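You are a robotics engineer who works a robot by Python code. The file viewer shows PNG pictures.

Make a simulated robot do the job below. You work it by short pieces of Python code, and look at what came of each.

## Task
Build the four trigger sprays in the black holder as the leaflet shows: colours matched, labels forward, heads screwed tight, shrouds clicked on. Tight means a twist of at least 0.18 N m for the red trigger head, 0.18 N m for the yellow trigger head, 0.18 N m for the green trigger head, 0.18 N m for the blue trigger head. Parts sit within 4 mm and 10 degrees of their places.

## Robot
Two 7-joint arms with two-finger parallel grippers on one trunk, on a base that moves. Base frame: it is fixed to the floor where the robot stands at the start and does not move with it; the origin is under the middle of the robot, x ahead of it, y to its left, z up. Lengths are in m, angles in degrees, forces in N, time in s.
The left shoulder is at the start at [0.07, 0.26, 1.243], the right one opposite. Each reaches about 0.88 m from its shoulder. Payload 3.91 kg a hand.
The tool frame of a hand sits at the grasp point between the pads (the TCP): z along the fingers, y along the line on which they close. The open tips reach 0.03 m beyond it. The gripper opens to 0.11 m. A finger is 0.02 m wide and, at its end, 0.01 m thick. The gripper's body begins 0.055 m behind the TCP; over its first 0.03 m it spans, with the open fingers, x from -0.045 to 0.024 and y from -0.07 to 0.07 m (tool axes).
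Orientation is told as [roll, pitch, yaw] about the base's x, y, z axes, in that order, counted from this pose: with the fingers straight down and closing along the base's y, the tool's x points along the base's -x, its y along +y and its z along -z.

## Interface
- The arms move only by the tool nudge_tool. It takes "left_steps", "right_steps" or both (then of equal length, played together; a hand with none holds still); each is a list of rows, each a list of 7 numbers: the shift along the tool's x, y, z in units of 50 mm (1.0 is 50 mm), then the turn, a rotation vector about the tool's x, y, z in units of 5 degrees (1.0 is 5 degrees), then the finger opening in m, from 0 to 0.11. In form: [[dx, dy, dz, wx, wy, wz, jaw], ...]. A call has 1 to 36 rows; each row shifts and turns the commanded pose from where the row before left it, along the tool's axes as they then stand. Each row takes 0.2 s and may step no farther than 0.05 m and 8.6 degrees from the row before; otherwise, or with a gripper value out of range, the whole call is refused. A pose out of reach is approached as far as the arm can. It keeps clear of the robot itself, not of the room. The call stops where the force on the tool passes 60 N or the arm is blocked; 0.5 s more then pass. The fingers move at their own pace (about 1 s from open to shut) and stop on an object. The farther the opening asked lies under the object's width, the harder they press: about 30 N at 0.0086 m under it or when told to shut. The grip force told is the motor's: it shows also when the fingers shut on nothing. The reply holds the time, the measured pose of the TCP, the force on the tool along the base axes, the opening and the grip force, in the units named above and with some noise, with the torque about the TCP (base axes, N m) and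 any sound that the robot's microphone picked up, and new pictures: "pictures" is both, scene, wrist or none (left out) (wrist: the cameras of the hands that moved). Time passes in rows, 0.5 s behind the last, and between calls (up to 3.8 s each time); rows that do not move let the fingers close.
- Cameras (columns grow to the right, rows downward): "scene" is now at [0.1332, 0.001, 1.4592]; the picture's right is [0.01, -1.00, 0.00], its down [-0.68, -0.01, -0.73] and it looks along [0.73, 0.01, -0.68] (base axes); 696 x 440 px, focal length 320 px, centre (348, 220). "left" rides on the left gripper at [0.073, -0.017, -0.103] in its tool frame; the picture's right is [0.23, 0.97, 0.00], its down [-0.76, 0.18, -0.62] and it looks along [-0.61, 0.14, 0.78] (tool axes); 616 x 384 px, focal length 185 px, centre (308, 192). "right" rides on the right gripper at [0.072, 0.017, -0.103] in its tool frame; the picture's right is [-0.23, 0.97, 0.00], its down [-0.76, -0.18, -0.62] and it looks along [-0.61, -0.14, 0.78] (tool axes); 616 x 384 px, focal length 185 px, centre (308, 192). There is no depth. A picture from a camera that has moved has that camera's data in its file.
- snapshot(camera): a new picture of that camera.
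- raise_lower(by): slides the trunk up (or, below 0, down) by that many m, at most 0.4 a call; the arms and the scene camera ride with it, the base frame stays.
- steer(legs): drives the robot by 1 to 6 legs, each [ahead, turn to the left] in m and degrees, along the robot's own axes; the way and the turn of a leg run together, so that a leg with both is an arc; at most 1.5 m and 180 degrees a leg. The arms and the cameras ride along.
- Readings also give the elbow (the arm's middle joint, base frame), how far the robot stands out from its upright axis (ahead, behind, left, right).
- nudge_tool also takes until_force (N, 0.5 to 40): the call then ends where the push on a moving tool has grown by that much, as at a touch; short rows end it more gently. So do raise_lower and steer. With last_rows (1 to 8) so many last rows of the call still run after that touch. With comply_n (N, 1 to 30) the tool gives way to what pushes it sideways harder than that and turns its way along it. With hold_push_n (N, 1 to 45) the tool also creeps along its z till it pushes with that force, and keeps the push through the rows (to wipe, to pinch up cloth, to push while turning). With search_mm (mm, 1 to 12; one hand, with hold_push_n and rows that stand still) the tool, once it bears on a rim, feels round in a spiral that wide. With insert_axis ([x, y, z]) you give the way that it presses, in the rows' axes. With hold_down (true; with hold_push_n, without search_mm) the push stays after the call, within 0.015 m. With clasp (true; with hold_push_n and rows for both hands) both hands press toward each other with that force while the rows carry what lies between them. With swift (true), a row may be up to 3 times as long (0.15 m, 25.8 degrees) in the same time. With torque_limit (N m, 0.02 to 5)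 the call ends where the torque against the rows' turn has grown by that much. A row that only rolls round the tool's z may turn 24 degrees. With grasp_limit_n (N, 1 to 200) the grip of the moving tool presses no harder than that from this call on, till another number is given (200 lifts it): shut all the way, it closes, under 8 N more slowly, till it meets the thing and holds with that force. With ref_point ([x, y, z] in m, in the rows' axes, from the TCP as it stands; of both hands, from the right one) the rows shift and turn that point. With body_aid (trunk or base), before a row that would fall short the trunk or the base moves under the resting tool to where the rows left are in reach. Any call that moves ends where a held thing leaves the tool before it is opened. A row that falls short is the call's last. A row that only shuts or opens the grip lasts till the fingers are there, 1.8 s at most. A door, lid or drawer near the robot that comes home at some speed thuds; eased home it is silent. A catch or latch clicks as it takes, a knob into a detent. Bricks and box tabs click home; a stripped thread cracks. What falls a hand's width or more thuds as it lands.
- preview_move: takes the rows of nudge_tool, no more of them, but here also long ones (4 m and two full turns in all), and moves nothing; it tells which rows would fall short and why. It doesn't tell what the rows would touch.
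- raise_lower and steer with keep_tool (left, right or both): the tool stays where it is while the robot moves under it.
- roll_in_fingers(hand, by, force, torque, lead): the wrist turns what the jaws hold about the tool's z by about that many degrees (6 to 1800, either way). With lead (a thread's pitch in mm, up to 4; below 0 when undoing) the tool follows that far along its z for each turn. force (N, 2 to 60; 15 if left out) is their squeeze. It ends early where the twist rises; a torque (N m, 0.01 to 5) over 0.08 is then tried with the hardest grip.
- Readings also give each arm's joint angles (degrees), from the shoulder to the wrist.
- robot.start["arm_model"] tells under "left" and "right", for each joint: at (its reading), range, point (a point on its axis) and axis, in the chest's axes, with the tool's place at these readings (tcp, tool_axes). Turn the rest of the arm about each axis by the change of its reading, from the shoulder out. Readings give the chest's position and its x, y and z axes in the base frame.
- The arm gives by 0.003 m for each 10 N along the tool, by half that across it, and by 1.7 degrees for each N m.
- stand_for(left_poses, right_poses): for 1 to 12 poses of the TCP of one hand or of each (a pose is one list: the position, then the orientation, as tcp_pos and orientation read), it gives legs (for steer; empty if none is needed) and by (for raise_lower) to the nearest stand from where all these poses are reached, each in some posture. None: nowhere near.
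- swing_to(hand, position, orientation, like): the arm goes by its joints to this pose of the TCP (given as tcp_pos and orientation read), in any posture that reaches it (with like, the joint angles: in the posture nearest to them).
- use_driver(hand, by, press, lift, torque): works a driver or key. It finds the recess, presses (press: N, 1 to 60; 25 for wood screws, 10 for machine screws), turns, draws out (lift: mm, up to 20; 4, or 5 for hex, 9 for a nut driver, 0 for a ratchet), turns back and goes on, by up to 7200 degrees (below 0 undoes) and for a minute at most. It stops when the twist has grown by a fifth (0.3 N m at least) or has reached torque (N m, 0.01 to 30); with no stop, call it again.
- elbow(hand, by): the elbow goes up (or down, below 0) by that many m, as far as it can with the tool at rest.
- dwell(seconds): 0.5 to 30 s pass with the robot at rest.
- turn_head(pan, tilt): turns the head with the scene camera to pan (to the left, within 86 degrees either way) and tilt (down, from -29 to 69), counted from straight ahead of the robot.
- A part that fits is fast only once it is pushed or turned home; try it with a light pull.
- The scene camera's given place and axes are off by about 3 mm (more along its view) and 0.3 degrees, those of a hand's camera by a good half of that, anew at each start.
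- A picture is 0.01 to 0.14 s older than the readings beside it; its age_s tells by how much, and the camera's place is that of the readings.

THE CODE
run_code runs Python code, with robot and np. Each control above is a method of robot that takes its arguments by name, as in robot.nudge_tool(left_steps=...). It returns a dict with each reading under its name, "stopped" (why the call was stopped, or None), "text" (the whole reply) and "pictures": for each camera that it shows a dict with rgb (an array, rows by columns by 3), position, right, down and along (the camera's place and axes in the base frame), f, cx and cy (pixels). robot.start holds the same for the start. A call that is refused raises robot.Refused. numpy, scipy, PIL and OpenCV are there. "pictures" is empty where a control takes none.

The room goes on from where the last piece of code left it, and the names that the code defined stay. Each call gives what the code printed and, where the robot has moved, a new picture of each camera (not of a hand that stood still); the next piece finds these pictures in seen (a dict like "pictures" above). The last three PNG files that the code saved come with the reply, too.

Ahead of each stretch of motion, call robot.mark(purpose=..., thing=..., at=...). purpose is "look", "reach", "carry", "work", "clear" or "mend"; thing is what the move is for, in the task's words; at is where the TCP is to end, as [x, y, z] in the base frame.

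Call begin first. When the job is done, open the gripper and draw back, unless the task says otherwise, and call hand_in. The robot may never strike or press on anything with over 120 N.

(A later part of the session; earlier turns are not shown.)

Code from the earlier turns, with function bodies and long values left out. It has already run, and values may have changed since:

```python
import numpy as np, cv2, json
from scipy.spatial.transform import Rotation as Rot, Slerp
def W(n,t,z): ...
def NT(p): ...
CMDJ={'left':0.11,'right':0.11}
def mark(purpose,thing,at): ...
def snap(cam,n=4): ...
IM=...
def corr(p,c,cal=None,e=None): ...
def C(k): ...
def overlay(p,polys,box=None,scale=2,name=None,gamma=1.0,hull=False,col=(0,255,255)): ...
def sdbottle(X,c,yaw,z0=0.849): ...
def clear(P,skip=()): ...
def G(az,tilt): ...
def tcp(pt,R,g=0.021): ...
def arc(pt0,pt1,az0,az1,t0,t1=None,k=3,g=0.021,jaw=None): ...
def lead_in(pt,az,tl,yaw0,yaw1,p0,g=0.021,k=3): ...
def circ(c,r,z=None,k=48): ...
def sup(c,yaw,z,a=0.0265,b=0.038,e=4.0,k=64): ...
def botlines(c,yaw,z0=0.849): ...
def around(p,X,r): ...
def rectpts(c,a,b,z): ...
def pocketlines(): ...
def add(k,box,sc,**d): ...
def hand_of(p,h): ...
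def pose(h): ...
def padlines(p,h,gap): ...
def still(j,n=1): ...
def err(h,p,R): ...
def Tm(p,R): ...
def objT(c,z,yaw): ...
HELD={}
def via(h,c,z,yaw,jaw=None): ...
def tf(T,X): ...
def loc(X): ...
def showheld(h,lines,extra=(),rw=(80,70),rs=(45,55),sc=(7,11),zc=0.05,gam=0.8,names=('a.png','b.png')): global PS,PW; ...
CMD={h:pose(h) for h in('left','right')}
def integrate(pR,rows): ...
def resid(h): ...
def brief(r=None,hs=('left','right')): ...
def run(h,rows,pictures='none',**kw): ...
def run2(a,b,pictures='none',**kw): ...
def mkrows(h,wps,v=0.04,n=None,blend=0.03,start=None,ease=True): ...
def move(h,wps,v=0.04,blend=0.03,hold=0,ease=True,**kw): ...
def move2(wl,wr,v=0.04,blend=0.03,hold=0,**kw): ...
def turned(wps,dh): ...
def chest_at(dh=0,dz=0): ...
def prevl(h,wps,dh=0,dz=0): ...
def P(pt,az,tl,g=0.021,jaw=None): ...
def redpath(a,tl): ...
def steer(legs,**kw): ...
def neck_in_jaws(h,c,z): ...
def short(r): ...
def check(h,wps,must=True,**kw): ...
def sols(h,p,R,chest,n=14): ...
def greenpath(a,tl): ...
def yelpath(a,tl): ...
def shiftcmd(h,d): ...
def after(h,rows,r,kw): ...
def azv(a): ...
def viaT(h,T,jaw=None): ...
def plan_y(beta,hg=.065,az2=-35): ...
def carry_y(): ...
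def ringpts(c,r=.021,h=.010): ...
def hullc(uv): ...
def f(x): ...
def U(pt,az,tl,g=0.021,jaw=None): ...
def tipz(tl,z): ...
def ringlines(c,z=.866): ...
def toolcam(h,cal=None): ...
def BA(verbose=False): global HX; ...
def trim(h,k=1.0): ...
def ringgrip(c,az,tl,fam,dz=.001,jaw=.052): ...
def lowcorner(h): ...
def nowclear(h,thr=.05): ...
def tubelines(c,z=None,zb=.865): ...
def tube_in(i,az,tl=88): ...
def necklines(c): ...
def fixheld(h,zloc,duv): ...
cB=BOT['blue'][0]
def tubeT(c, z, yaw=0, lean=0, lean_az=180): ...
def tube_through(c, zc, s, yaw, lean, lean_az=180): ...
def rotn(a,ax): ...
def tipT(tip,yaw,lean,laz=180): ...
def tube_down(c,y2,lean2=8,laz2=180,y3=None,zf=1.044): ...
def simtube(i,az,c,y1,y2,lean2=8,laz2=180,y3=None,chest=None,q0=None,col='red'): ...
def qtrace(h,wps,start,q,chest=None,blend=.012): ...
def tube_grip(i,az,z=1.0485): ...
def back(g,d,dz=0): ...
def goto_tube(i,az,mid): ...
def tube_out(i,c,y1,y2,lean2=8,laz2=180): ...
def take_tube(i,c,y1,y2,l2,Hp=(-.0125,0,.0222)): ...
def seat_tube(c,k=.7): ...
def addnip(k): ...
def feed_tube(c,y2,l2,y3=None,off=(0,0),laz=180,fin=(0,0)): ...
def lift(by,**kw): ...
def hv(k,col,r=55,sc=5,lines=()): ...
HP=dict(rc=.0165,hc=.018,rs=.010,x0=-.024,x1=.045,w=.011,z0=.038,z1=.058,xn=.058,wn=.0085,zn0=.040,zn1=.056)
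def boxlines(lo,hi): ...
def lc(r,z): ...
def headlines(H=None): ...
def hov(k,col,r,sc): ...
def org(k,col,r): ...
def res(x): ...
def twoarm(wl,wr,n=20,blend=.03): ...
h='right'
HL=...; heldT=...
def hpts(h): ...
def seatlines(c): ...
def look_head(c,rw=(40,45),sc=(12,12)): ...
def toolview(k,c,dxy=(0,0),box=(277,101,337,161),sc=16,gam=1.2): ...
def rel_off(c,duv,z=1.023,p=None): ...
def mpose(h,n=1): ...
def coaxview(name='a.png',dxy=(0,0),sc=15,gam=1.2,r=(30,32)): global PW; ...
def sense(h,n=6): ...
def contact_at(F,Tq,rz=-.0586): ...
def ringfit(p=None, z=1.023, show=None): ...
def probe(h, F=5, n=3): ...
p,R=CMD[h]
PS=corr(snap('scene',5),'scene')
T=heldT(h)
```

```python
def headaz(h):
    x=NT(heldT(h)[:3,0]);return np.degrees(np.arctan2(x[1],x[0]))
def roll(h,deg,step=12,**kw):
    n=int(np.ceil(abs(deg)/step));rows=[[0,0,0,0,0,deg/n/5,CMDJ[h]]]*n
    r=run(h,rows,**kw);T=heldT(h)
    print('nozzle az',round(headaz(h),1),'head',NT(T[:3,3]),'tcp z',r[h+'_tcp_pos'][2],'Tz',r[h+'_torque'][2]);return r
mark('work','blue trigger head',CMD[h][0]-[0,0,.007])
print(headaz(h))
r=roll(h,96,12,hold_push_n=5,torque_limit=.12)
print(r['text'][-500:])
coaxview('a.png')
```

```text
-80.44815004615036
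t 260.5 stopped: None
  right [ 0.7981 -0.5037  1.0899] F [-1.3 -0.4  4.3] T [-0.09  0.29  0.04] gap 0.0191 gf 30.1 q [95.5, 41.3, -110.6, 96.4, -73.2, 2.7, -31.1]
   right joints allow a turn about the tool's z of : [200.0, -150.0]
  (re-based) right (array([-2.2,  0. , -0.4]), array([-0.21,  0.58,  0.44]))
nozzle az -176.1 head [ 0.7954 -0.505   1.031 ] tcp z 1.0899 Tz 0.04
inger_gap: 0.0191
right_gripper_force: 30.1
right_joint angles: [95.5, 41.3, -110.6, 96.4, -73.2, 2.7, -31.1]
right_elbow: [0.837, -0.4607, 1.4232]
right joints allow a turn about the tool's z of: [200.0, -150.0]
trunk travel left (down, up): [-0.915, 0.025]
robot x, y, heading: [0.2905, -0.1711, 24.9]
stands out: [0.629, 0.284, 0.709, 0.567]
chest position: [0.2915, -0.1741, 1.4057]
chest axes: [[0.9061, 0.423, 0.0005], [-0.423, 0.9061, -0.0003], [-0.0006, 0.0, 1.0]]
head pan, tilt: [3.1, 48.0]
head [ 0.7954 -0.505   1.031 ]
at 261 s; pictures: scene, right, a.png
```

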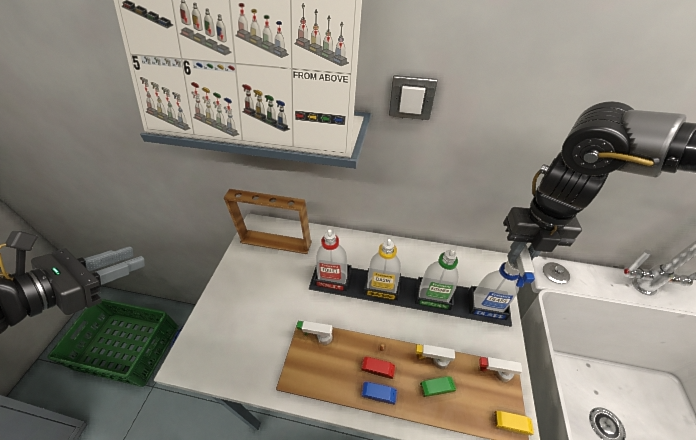

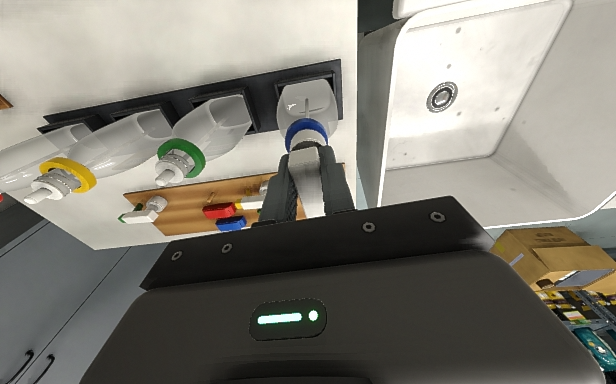

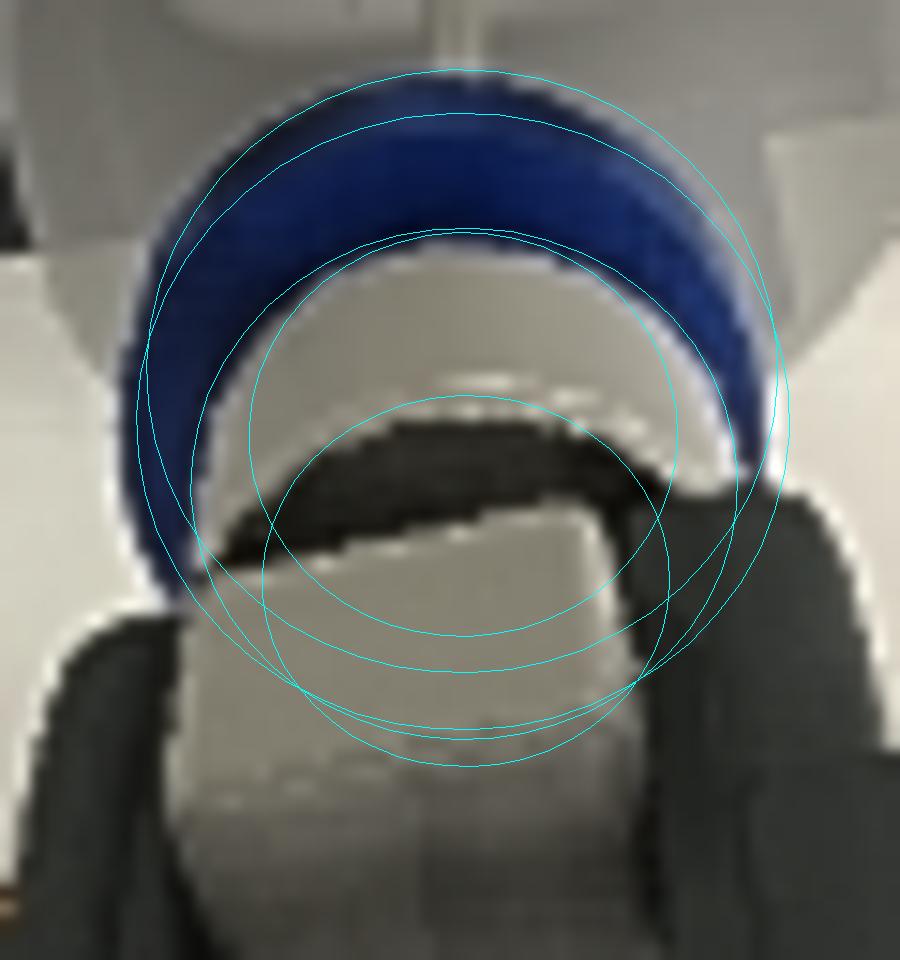

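```python
IM['R39']=(snap('right',5),'right')
p,R=CMD[h]
r=run(h,still(.027,1))
b=sense(h,2)
IM['R40']=(snap('right',6),'right');IM['S40']=(snap('scene',6),'scene')
T=heldT(h);L=[tf(T,x) for x in HL]
p=C('R40');overlay(p,L,(268,105,348,215),9,'a.png',1.0)
p=C('S40');overlay(p,L+[circ(cB,.021,1.023)],around(p,W(*cB,1.02),(45,55)),9,'b.png',1.0)
print(NT(T[:3,3]),NT(T[:3,2]))
```

```text
t 261.8 stopped: None
  right [ 0.7985 -0.5036  1.0898] F [-0.3  0.1  0.8] T [ 0.    0.   -0.02] gap 0.0271 gf 0.1 q [95.5, 41.3, -110.5, 96.4, -73.3, 2.8, -30.9]
   right_mean force : [0.1, -0.37, -0.14]
   right joints allow a turn about the tool's z of : [200.0, -150.0]
  actual-cmd right [ 2.7  0.2 -0.1] [-0.01  0.07 -0.24]
F [ 0.11 -0.1   0.15] T [-0.01   0.019  0.01 ] +- 0.012 pos [ 0.7993 -0.5042  1.0896] sd [0.9 0.4 0.2]
[ 0.7981 -0.5049  1.0309] [0.0103 0.0052 0.9999]
at 263 s; pictures: scene, right, a.png, b.png
```

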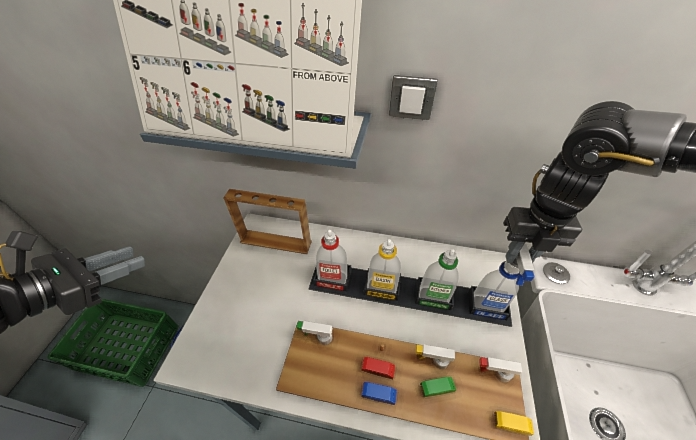

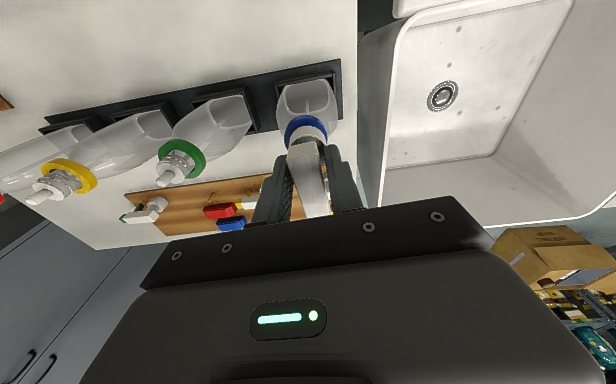

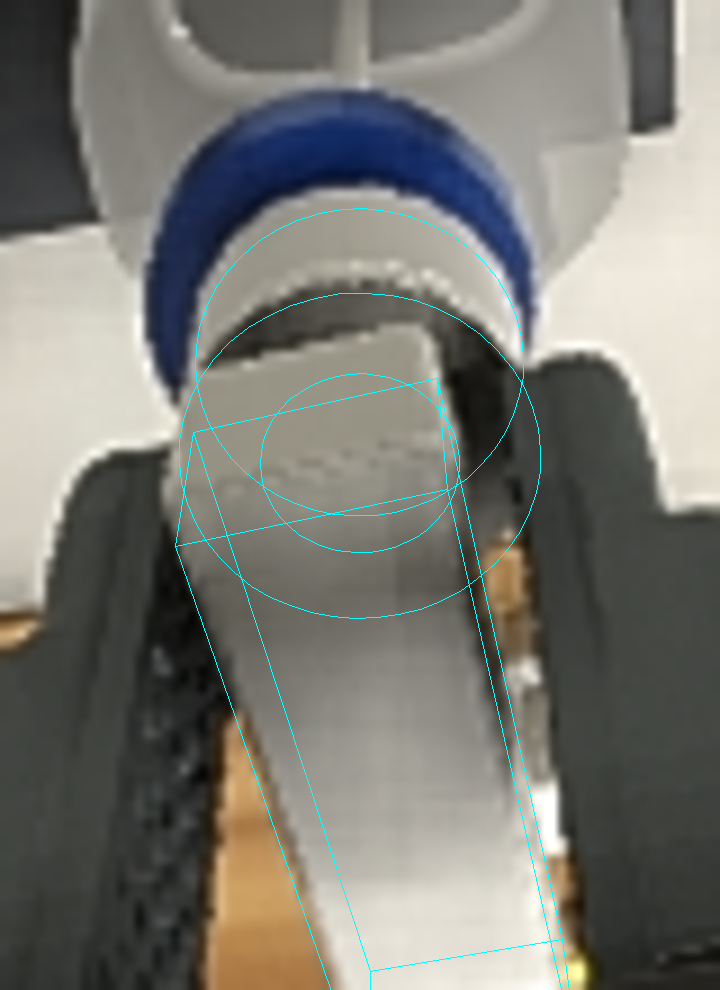

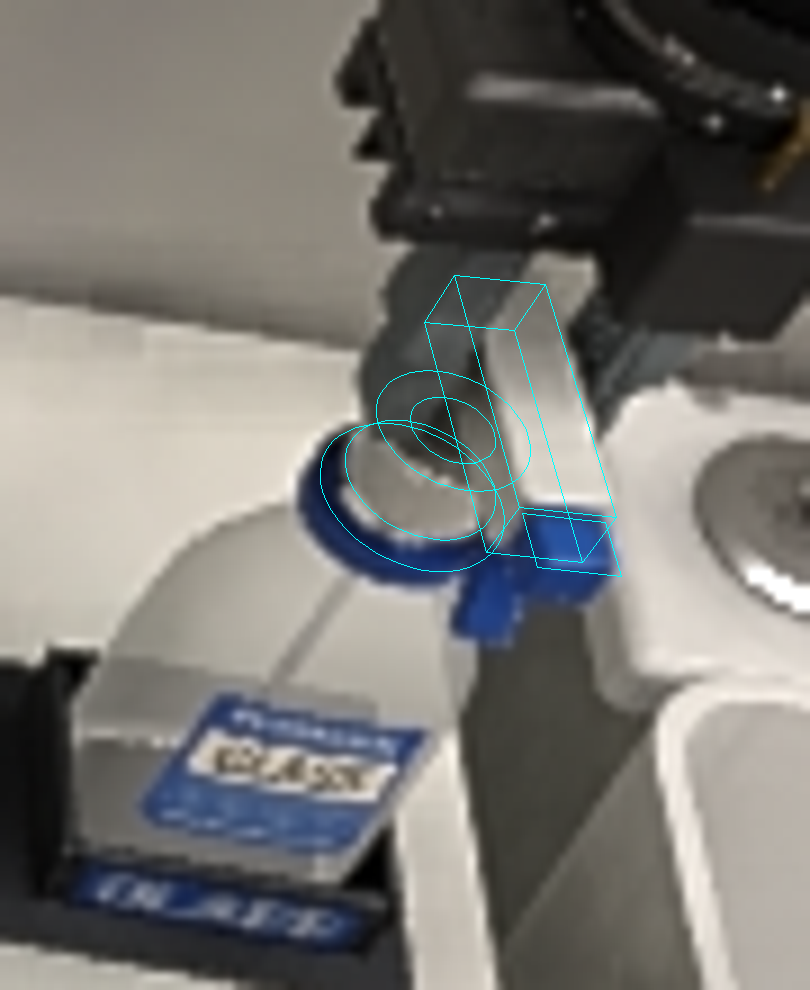

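```python
HP.update(x0=-.0185,x1=.0445,xn=.058,z1=.058);HL=headlines()
p,R=CMD[h];a,A=pose(h)
rv=np.cross(-A[:,2],[0,0,1]);print(np.degrees(NT(rv)))
r=run(h,mkrows(h,[(p,Rot.from_rotvec(.7*rv).as_matrix()@R,.024)])+still(0.0,1))
HELD[h]=Tm(np.array([0,-.0002,.0586]),np.diag([-1.,1,-1]))
b=sense(h,1)
r=roll(h,100,10,hold_push_n=3,torque_limit=.10)
showheld(h,HL,rw=(40,55),rs=(45,55),sc=(9,9),zc=0.02,gam=1.0)
```

```text
[ 0.298  -0.5901  0.    ]
t 263.9 stopped: None
  right [ 0.798  -0.5045  1.0857] F [ 0.1 -0.4 -0.5] T [ 0.01  0.02 -0.02] gap 0.019 gf 29.5 q [96.3, 41.4, -112.4, 97.3, -71.3, 2.2, -30.2]
   right joints allow a turn about the tool's z of : [200.0, -150.0]
  actual-cmd right [ 0.9 -0.5 -1.9] [-0.14 -0.52 -0.25]
F [-0.09 -0.34  0.07] T [-0.077  0.023  0.01 ] +- 0.0 pos [ 0.7982 -0.505   1.0868] sd [0.2 0.3 1. ]
t 266.9 stopped: None
  right [ 0.7989 -0.5036  1.0858] F [-0.3  0.4  4.1] T [-0.07  0.04  0.05] gap 0.019 gf 30.1 q [88.8, 42.6, -99.3, 95.5, -80.2, -1.9, 67.2]
   right joints allow a turn about the tool's z of : [100.0, -250.0]
  (re-based) right (array([ 0.1, -0.4, -2.9]), array([-0.21, -0.23, -0.15]))
nozzle az 83.8 head [ 0.7977 -0.5057  1.0281] tcp z 1.0858 Tz 0.05
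boxes (267, 100, 347, 210) (471, 207, 561, 317)
at 267 s; pictures: scene, right, a.png, b.png
```

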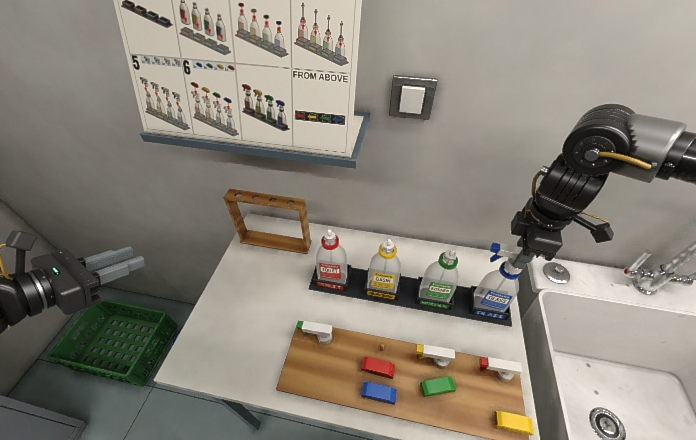

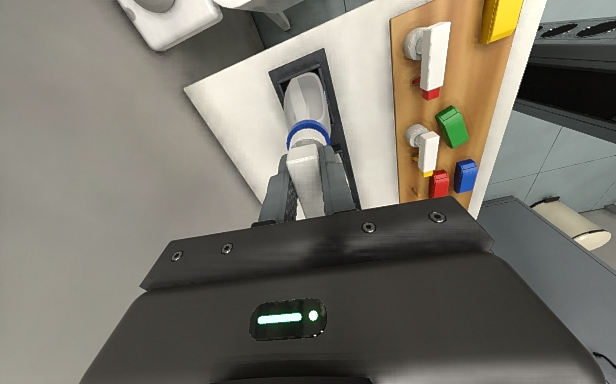

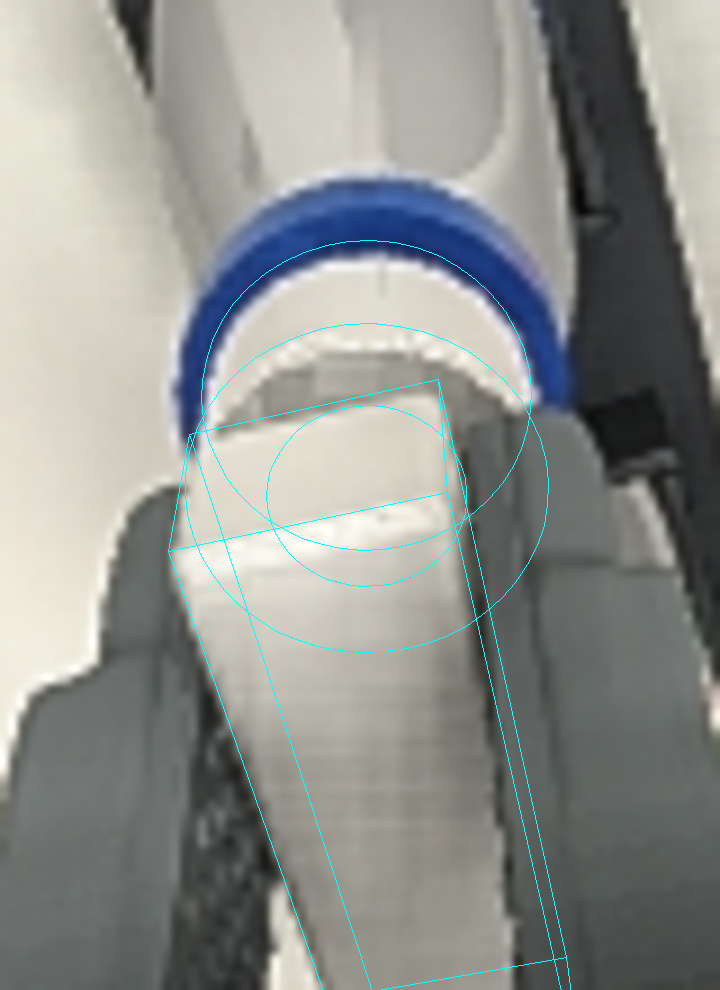

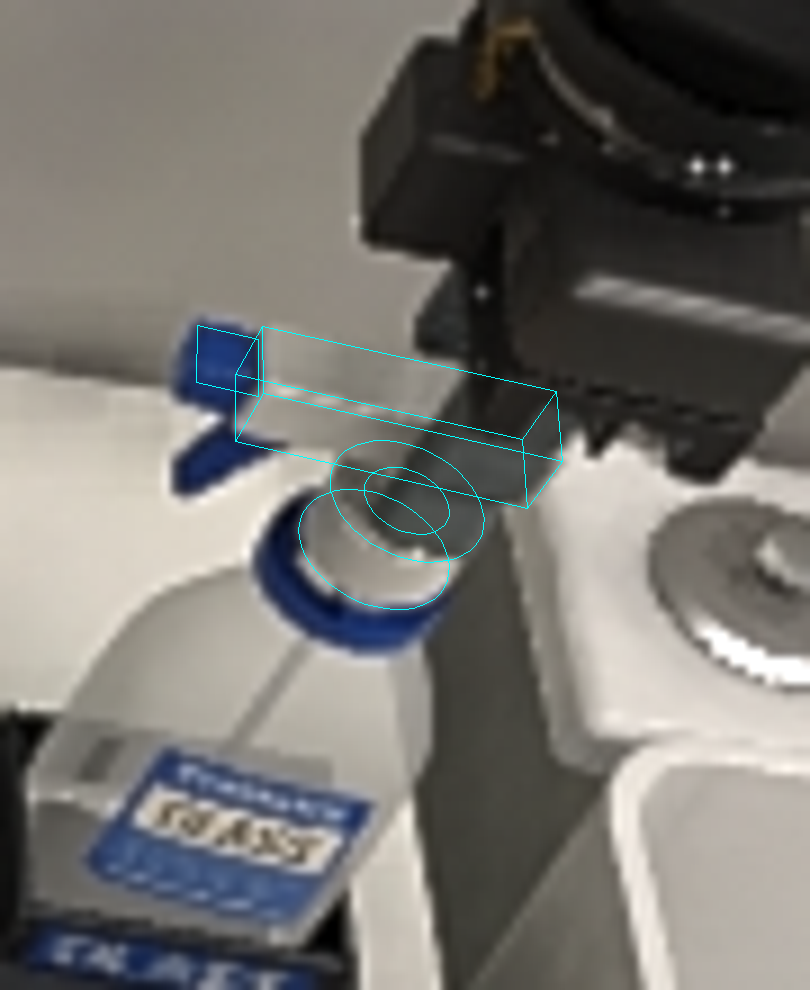

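```python
HELD[h][2,3]=.0566
r=roll(h,92,10,hold_push_n=3,torque_limit=.10)
b=sense(h,2)
IM['R41']=(snap('right',5),'right')
showheld(h,HL,rw=(40,55),rs=(45,55),sc=(9,9),zc=0.02,gam=1.0)
```

```text
t 269.3 stopped: None
  right [ 0.7977 -0.5049  1.0856] F [-0.4 -0.4 -0.4] T [-0.06 -0.02  0.02] gap 0.019 gf 29.8 q [84.5, 43.0, -91.7, 94.7, -84.9, -4.5, 157.8]
   right joints allow a turn about the tool's z of : [10.0, -340.0]
  (re-based) right (array([ 1.1, -0.2, -0.3]), array([ 0.24,  0.25, -0.04]))
nozzle az -8.3 head [ 0.7984 -0.5059  1.0298] tcp z 1.0856 Tz 0.02
F [ 0.07 -0.3  -0.14] T [-0.028 -0.007 -0.02 ] +- 0.007 pos [ 0.7981 -0.5054  1.086 ] sd [0.5 0.2 0.4]
boxes (267, 101, 347, 211) (471, 207, 561, 317)
at 270 s; pictures: scene, right, a.png, b.png
```

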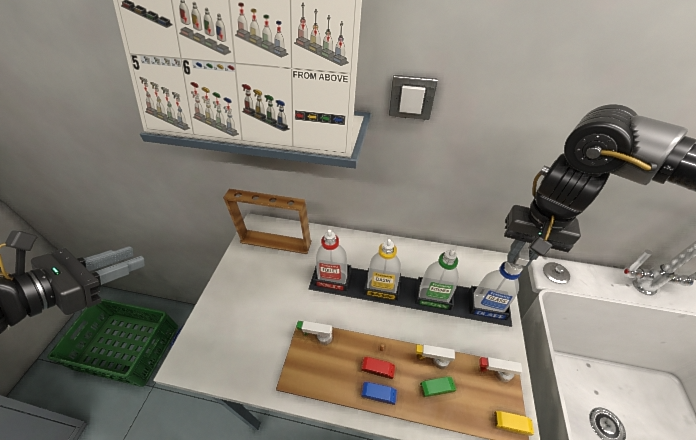

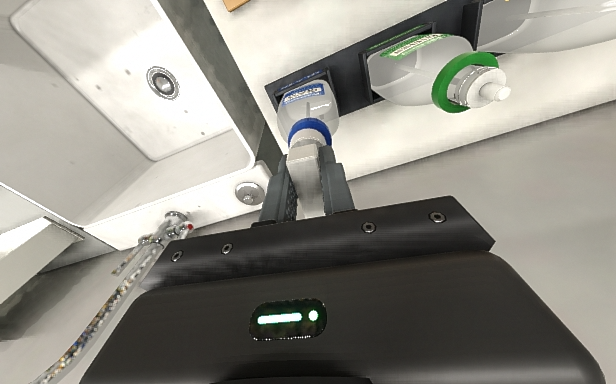

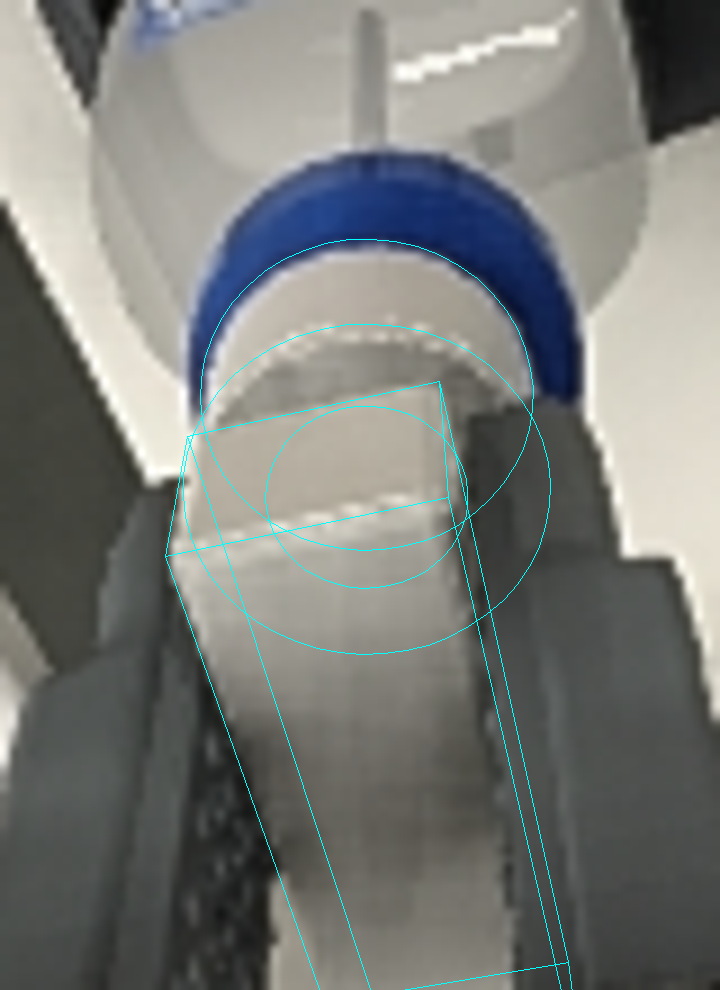

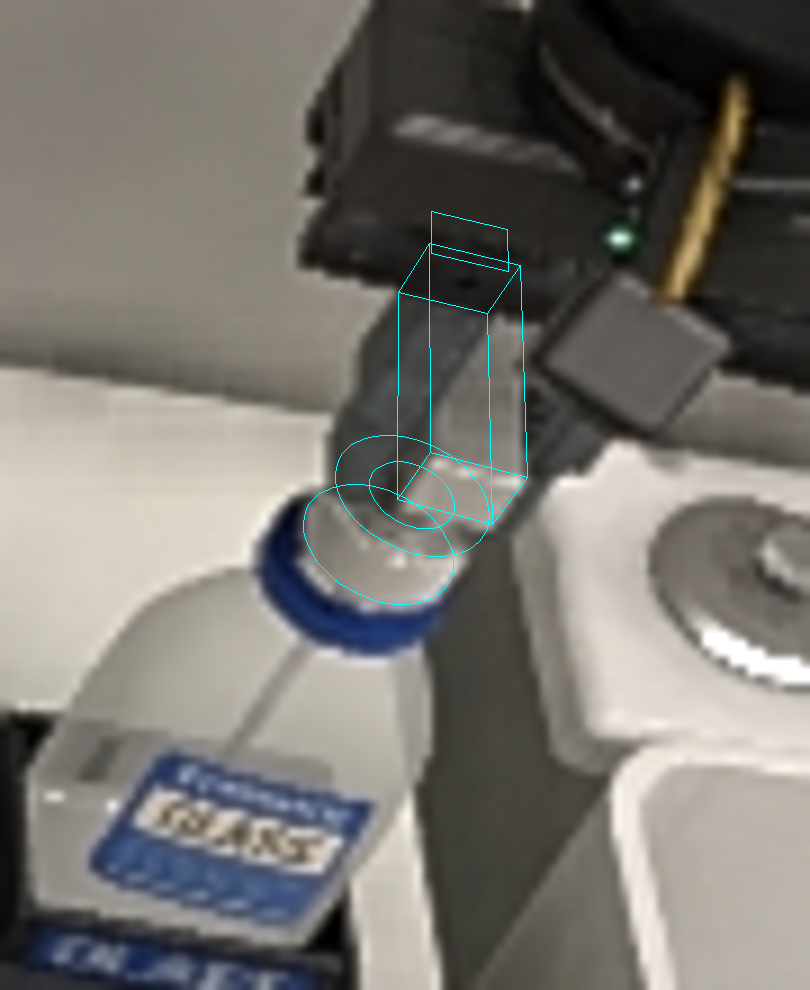

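```python
def rollrows(deg,jaw,mx=24):
    n=int(np.ceil(abs(deg)/mx))+1
    while True:
        w=np.ones(n);w[0]=w[-1]=.5
        if abs(deg)/w.sum()<=mx: break
        n+=1
    return [[0,0,0,0,0,float(deg*x/w.sum()/5),jaw] for x in w]
def zrows(dz,jaw,n=2): return [[0,0,dz/n/.05,0,0,0,jaw]]*n
rows=still(.04,1)+zrows(-.037,.04)+rollrows(-334,.04)
print(len(rows),robot.preview_move(right_steps=rows+zrows(.037,.04))['text'][:300])
mark('reach','blue trigger head',CMD[h][0])
r=run(h,rows)
IM['R42']=(snap('right',5),'right');p=C('R42')
T=objT((.799,-.505),1.029,-8.3);overlay(p,[tf(T,x) for x in HL]+[pose(h)[0]+pose(h)[1][:,2]*.037],(258,95,358,215),8,'a.png',1.0)
```

```text
18 every row is in reach
t 274.5 stopped: None
  right [ 0.7983 -0.5047  1.1225] F [-0.4 -0.3 -0.5] T [-0.02 -0.    0.01] gap 0.0406 gf 0.1 q [110.2, 37.9, -129.8, 101.0, -60.3, 10.4, -167.4]
   right joints allow a turn about the tool's z of : [340.0, -10.0]
  actual-cmd right [ 0.6 -0.5  0.4] [ 0.44 -0.26  0.21]
at 275 s; pictures: scene, right, a.png
```

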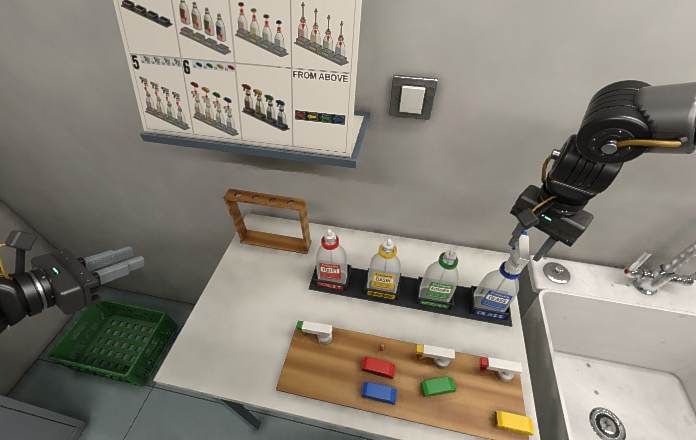

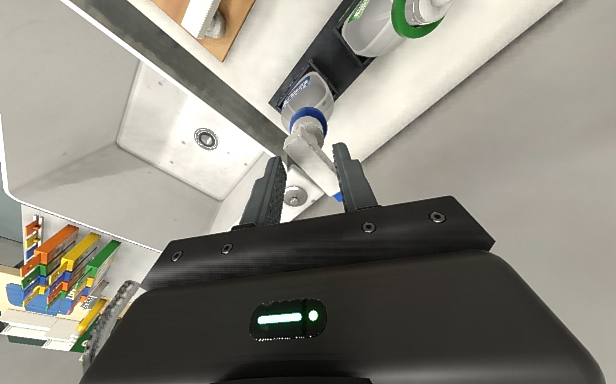

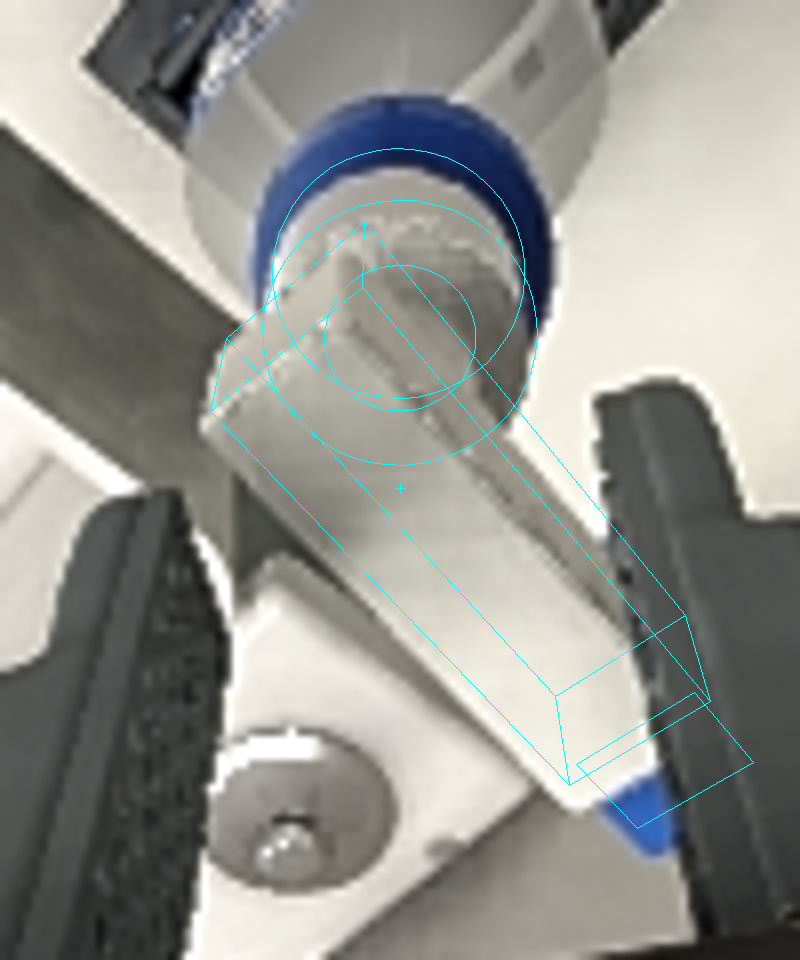

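```python
p,R=CMD[h]
r=move(h,[(p+W(.0012,-.0008,-.015),R,.04),(p+W(.0012,-.0008,-.0365),R,.04)],v=.02,blend=0,ease=False)
mark('work','blue trigger head',CMD[h][0])
r=run(h,still(0.0,1),grasp_limit_n=14)
r=roll(h,195,10,hold_push_n=3,torque_limit=.09,grasp_limit_n=200)
showheld(h,HL,rw=(40,55),rs=(45,55),sc=(9,9),zc=0.02,gam=1.0)
```

```text
t 275.5 stopped: None
  right [ 0.8008 -0.5051  1.0859] F [-0.2 -0.2  0.5] T [-0.   -0.01  0.04] gap 0.0406 gf 0.0 q [105.6, 37.2, -130.3, 98.7, -57.7, 7.7, -168.3]
   right joints allow a turn about the tool's z of : [340.0, -10.0]
  actual-cmd right [ 0.1  1.  -1.6] [ 0.3  -0.14 -0.01]
t 277.2 stopped: None
  right [ 0.8007 -0.504   1.085 ] F [-0.2 -0.   0.3] T [0.01 0.01 0.  ] gap 0.0194 gf 11.9 q [105.5, 37.0, -130.3, 98.6, -57.8, 7.8, -168.3]
   right_mean force : [-0.12, -0.05, 0.26]
   right joints allow a turn about the tool's z of : [340.0, -10.0]
  actual-cmd right [ 0.1  2.3 -1.3] [ 0.19 -0.03  0.15]
t 281.7 stopped: None
  right [ 0.8    -0.504   1.0845] F [-1.4 -0.7  2.2] T [-0.24  0.3   0.02] gap 0.0193 gf 29.7 q [90.5, 42.3, -102.7, 95.1, -77.8, -0.5, 20.3]
   right joints allow a turn about the tool's z of : [150.0, -200.0]
  (re-based) right (array([ 0.6,  0.8, -1.6]), array([ 0.02, -0.  , -0.26]))
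nozzle az 130.5 head [ 0.8004 -0.5055  1.0286] tcp z 1.0845 Tz 0.02
boxes (267, 101, 347, 211) (471, 206, 561, 316)
at 282 s; pictures: scene, right, a.png, b.png
```

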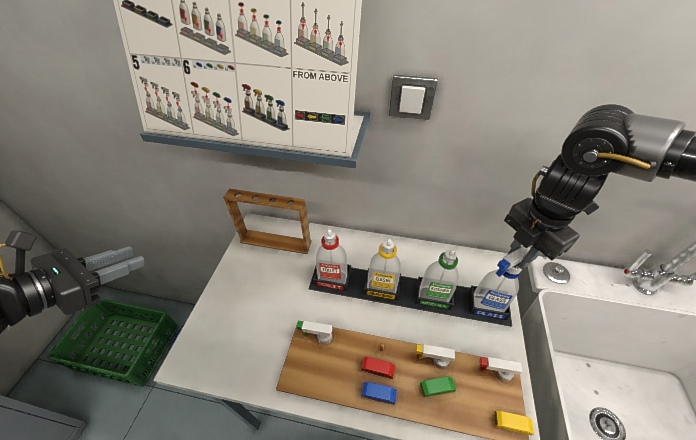

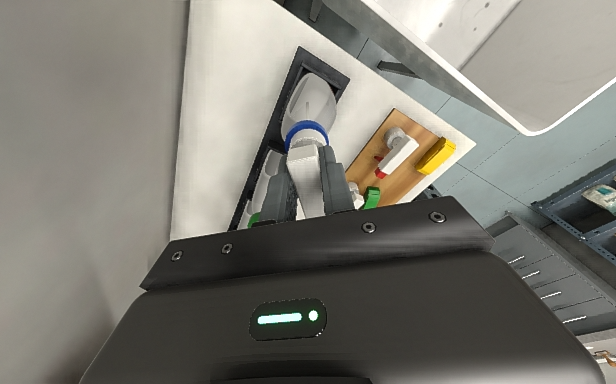

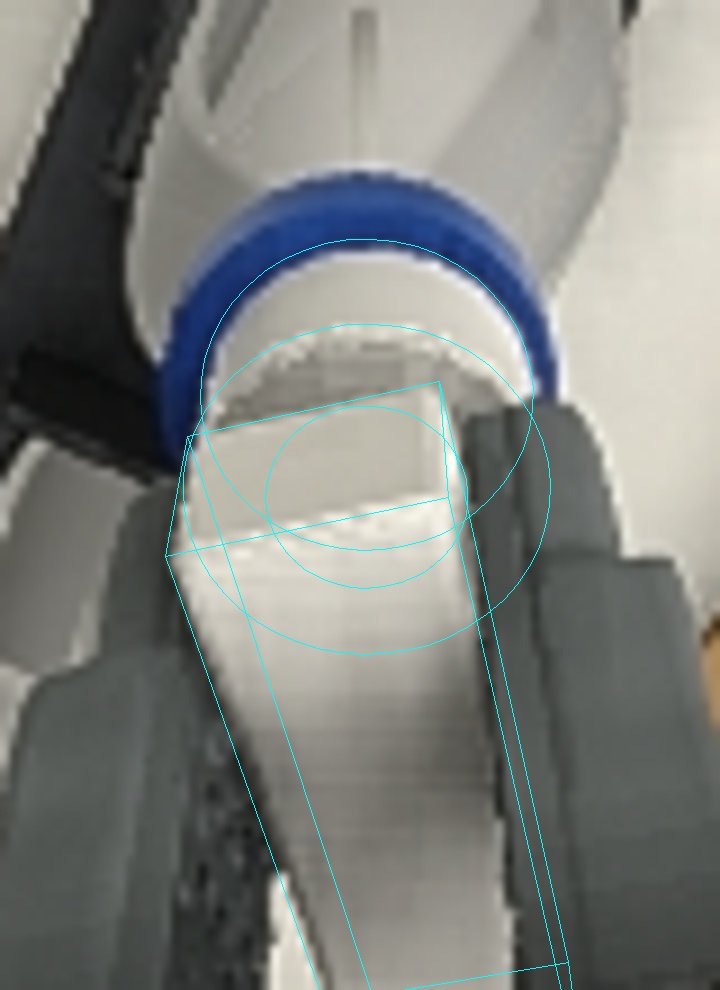

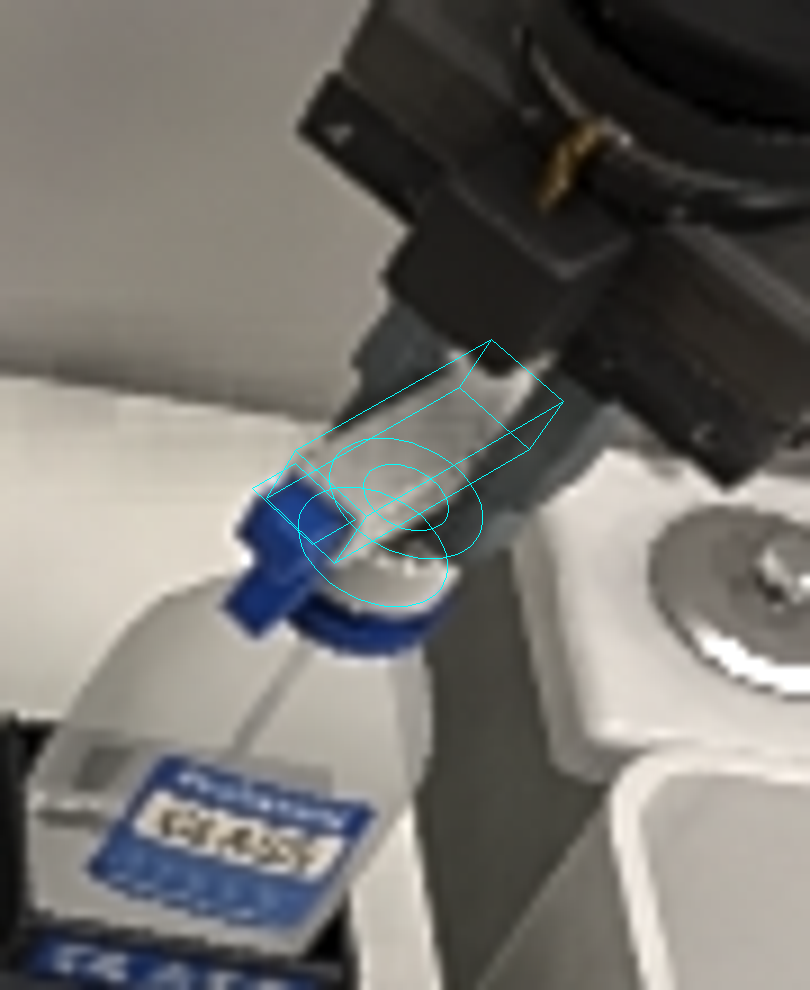

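```python
def rollshift(h,deg,step,d,nd=3,**kw):
    n=int(np.ceil(abs(deg)/step));R=CMD[h][1].copy();rows=[]
    for i in range(n):
        s=R.T@W(d[0],d[1],d[2] if len(d)>2 else 0)/nd/.05 if i<nd else np.zeros(3)
        rows.append([*map(float,s),0,0,deg/n/5,CMDJ[h]]);R=R@Rot.from_euler('z',deg/n,degrees=True).as_matrix()
    r=run(h,rows,**kw);T=heldT(h)
    print('nozzle az',round(headaz(h),1),'head',NT(T[:3,3]),'tcp z',r[h+'_tcp_pos'][2],'Tz',r[h+'_torque'][2]);return r
r=rollshift(h,60,4,(-.0015,-.001),hold_push_n=3,torque_limit=.10)
b=sense(h,2)
showheld(h,HL,rw=(40,55),rs=(45,55),sc=(6,9),zc=0.02,gam=1.0)
```

```text
t 285.0 stopped: None
  right [ 0.799  -0.5046  1.0823] F [ 0.2 -0.1  2.8] T [-0.03  0.01 -0.01] gap 0.0193 gf 29.3 q [86.4, 43.0, -95.4, 95.0, -82.4, -3.4, 79.1]
   right joints allow a turn about the tool's z of : [90.0, -260.0]
  (re-based) right (array([-0.9,  1.6, -1.6]), array([-0.07, -0.13,  0.43]))
nozzle az 70.9 head [ 0.7981 -0.5052  1.027 ] tcp z 1.0823 Tz -0.01
F [0.06 0.15 2.6 ] T [-0.021  0.001  0.02 ] +- 0.004 pos [ 0.7984 -0.5048  1.0829] sd [0.5 0.3 0.6]
boxes (267, 101, 347, 211) (470, 207, 560, 317)
at 286 s; pictures: scene, right, a.png, b.png
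```

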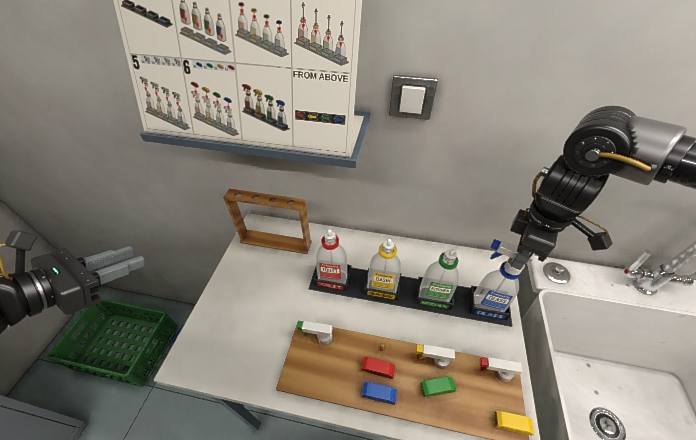

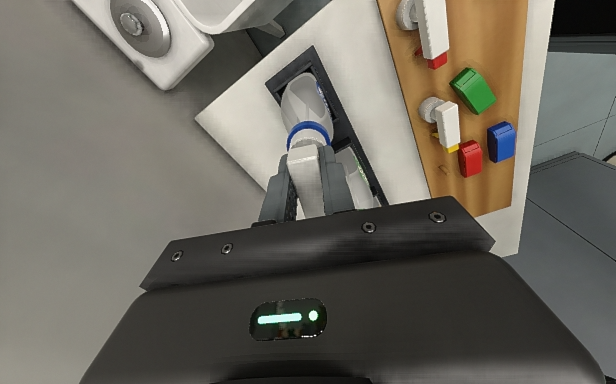

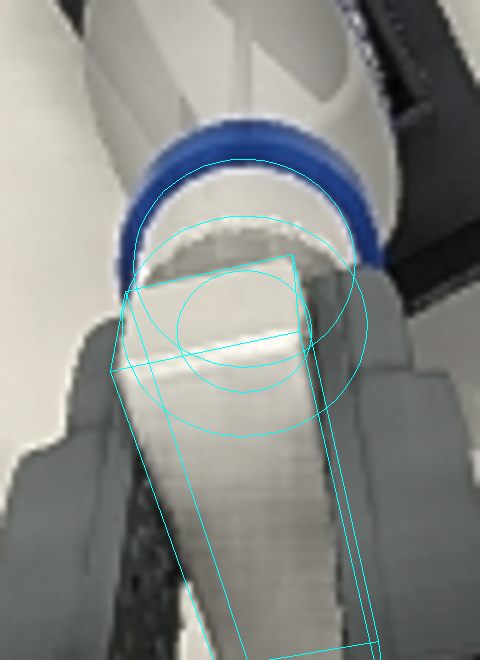

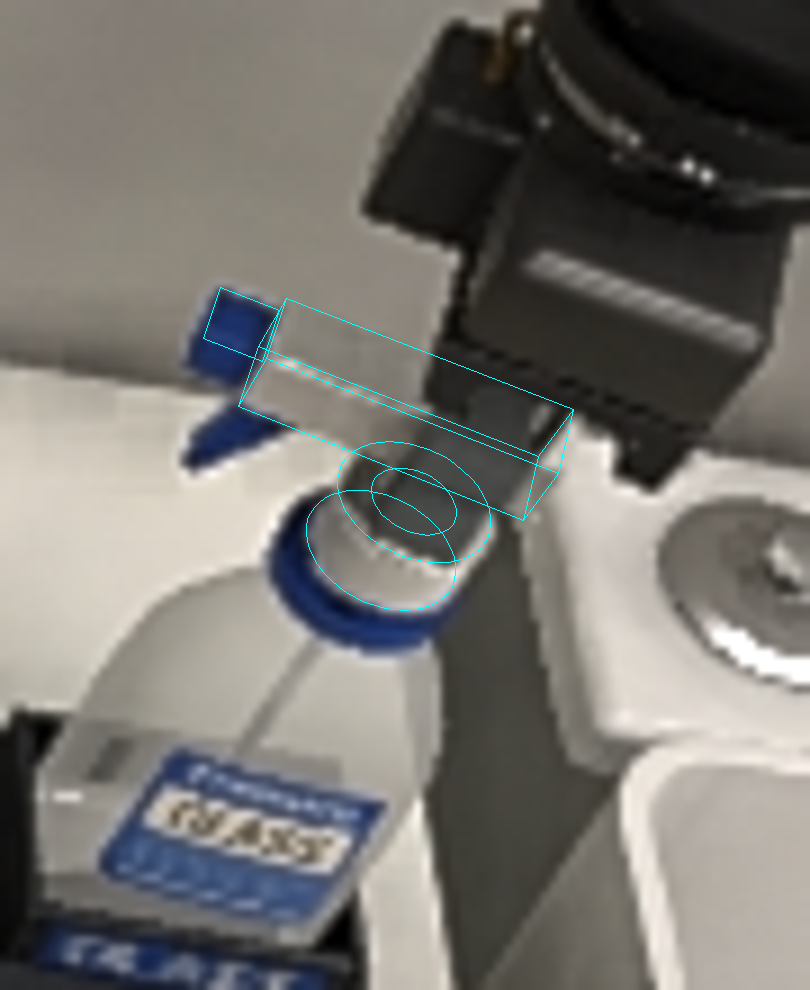

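```python
r=roll(h,78,8,hold_push_n=3,torque_limit=.09)
b=sense(h,1)
```

```text
t 288.5 stopped: None
  right [ 0.7987 -0.5046  1.0827] F [-0.1  0.9  0.6] T [0.03 0.01 0.03] gap 0.0193 gf 29.8 q [84.0, 43.1, -91.4, 94.6, -84.8, -4.8, 156.6]
   right joints allow a turn about the tool's z of : [10.0, -340.0]
  (re-based) right (array([-0.7,  0.7,  1. ]), array([ 0.22,  0.02, -0.18]))
nozzle az -7.3 head [ 0.7972 -0.5044  1.028 ] tcp z 1.0827 Tz 0.03
F [-0.17  0.12  0.49] T [-0.035  0.021 -0.02 ] +- 0.0 pos [ 0.7981 -0.5046  1.0836] sd [0.8 0.1 0.9]
at 289 s; pictures: scene, right
```

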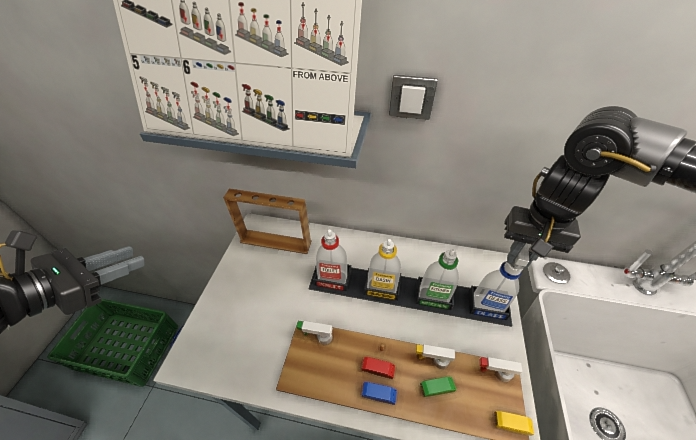

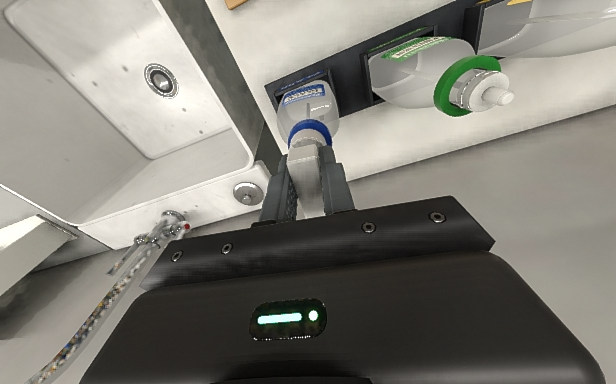

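```python
def regrip(h,back=334,dz=0.0,rise=.037):
    mark('reach',CUR,CMD[h][0])
    rows=still(.04,1)+zrows(-rise,.04)+rollrows(-back,.04)+zrows(rise+dz,.04)
    t=robot.preview_move(**{h+'_steps':rows})['text'];assert t.startswith('every'),t
    r=run(h,rows)
    if r['stopped']: return r
    mark('work',CUR,CMD[h][0])
    return run(h,still(0.0,1),grasp_limit_n=14)
CUR='blue trigger head'
r=regrip(h,333)
r=roll(h,195,7,hold_push_n=3,torque_limit=.09,grasp_limit_n=200)
b=sense(h,2)
showheld(h,HL,rw=(40,55),rs=(45,55),sc=(6,9),zc=0.02,gam=1.0)
```

```text
t 293.9 stopped: None
  right [ 0.7987 -0.5053  1.0808] F [-1.   0.2  0.3] T [0.   0.   0.01] gap 0.0402 gf 0.1 q [104.2, 37.7, -129.4, 98.7, -58.0, 6.4, -168.7]
   right joints allow a turn about the tool's z of : [340.0, 0.0]
  actual-cmd right [-0.3 -1.4 -3.7] [ 0.07 -0.21  0.07]
t 295.9 stopped: None
  right [ 0.7993 -0.5047  1.0807] F [-0.4 -0.3  0.8] T [ 0.05 -0.03 -0.01] gap 0.0194 gf 11.4 q [104.2, 37.6, -129.4, 98.6, -58.1, 6.4, -168.8]
   right_mean force : [-0.11, -0.06, 0.37]
   right joints allow a turn about the tool's z of : [340.0, 0.0]
  actual-cmd right [ 1.  -2.7 -4.7] [-0.12 -0.14  0.11]
t 300.0 stopped: stopped in row 17 (right hand): the torque grew by the amount asked; the commanded pose is now the measured one
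  right [ 0.7997 -0.5068  1.0787] F [-1.  -0.1  0.6] T [-0.04  0.05  0.02] gap 0.0191 gf 29.6 q [95.3, 41.1, -112.7, 96.2, -70.7, 2.0, -60.7]
   right joints allow a turn about the tool's z of : [230.0, -120.0]
   stopped in row 17 (right hand) : the torque grew by the amount asked; the commanded pose is now the measured one
  (re-based) right (array([ 2.7, -1.6, -5.1]), array([-0.07, -0.07, 82.79]))
nozzle az -146.5 head [ 0.7998 -0.5058  1.0229] tcp z 1.0787 Tz 0.02
F [-0.44 -0.1   0.29] T [-0.057  0.054  0.   ] +- 0.006 pos [ 0.7997 -0.5064  1.0791] sd [0.  0.4 0.4]
boxes (267, 101, 347, 211) (469, 208, 559, 318)
at 301 s; pictures: scene, right, a.png, b.png
```

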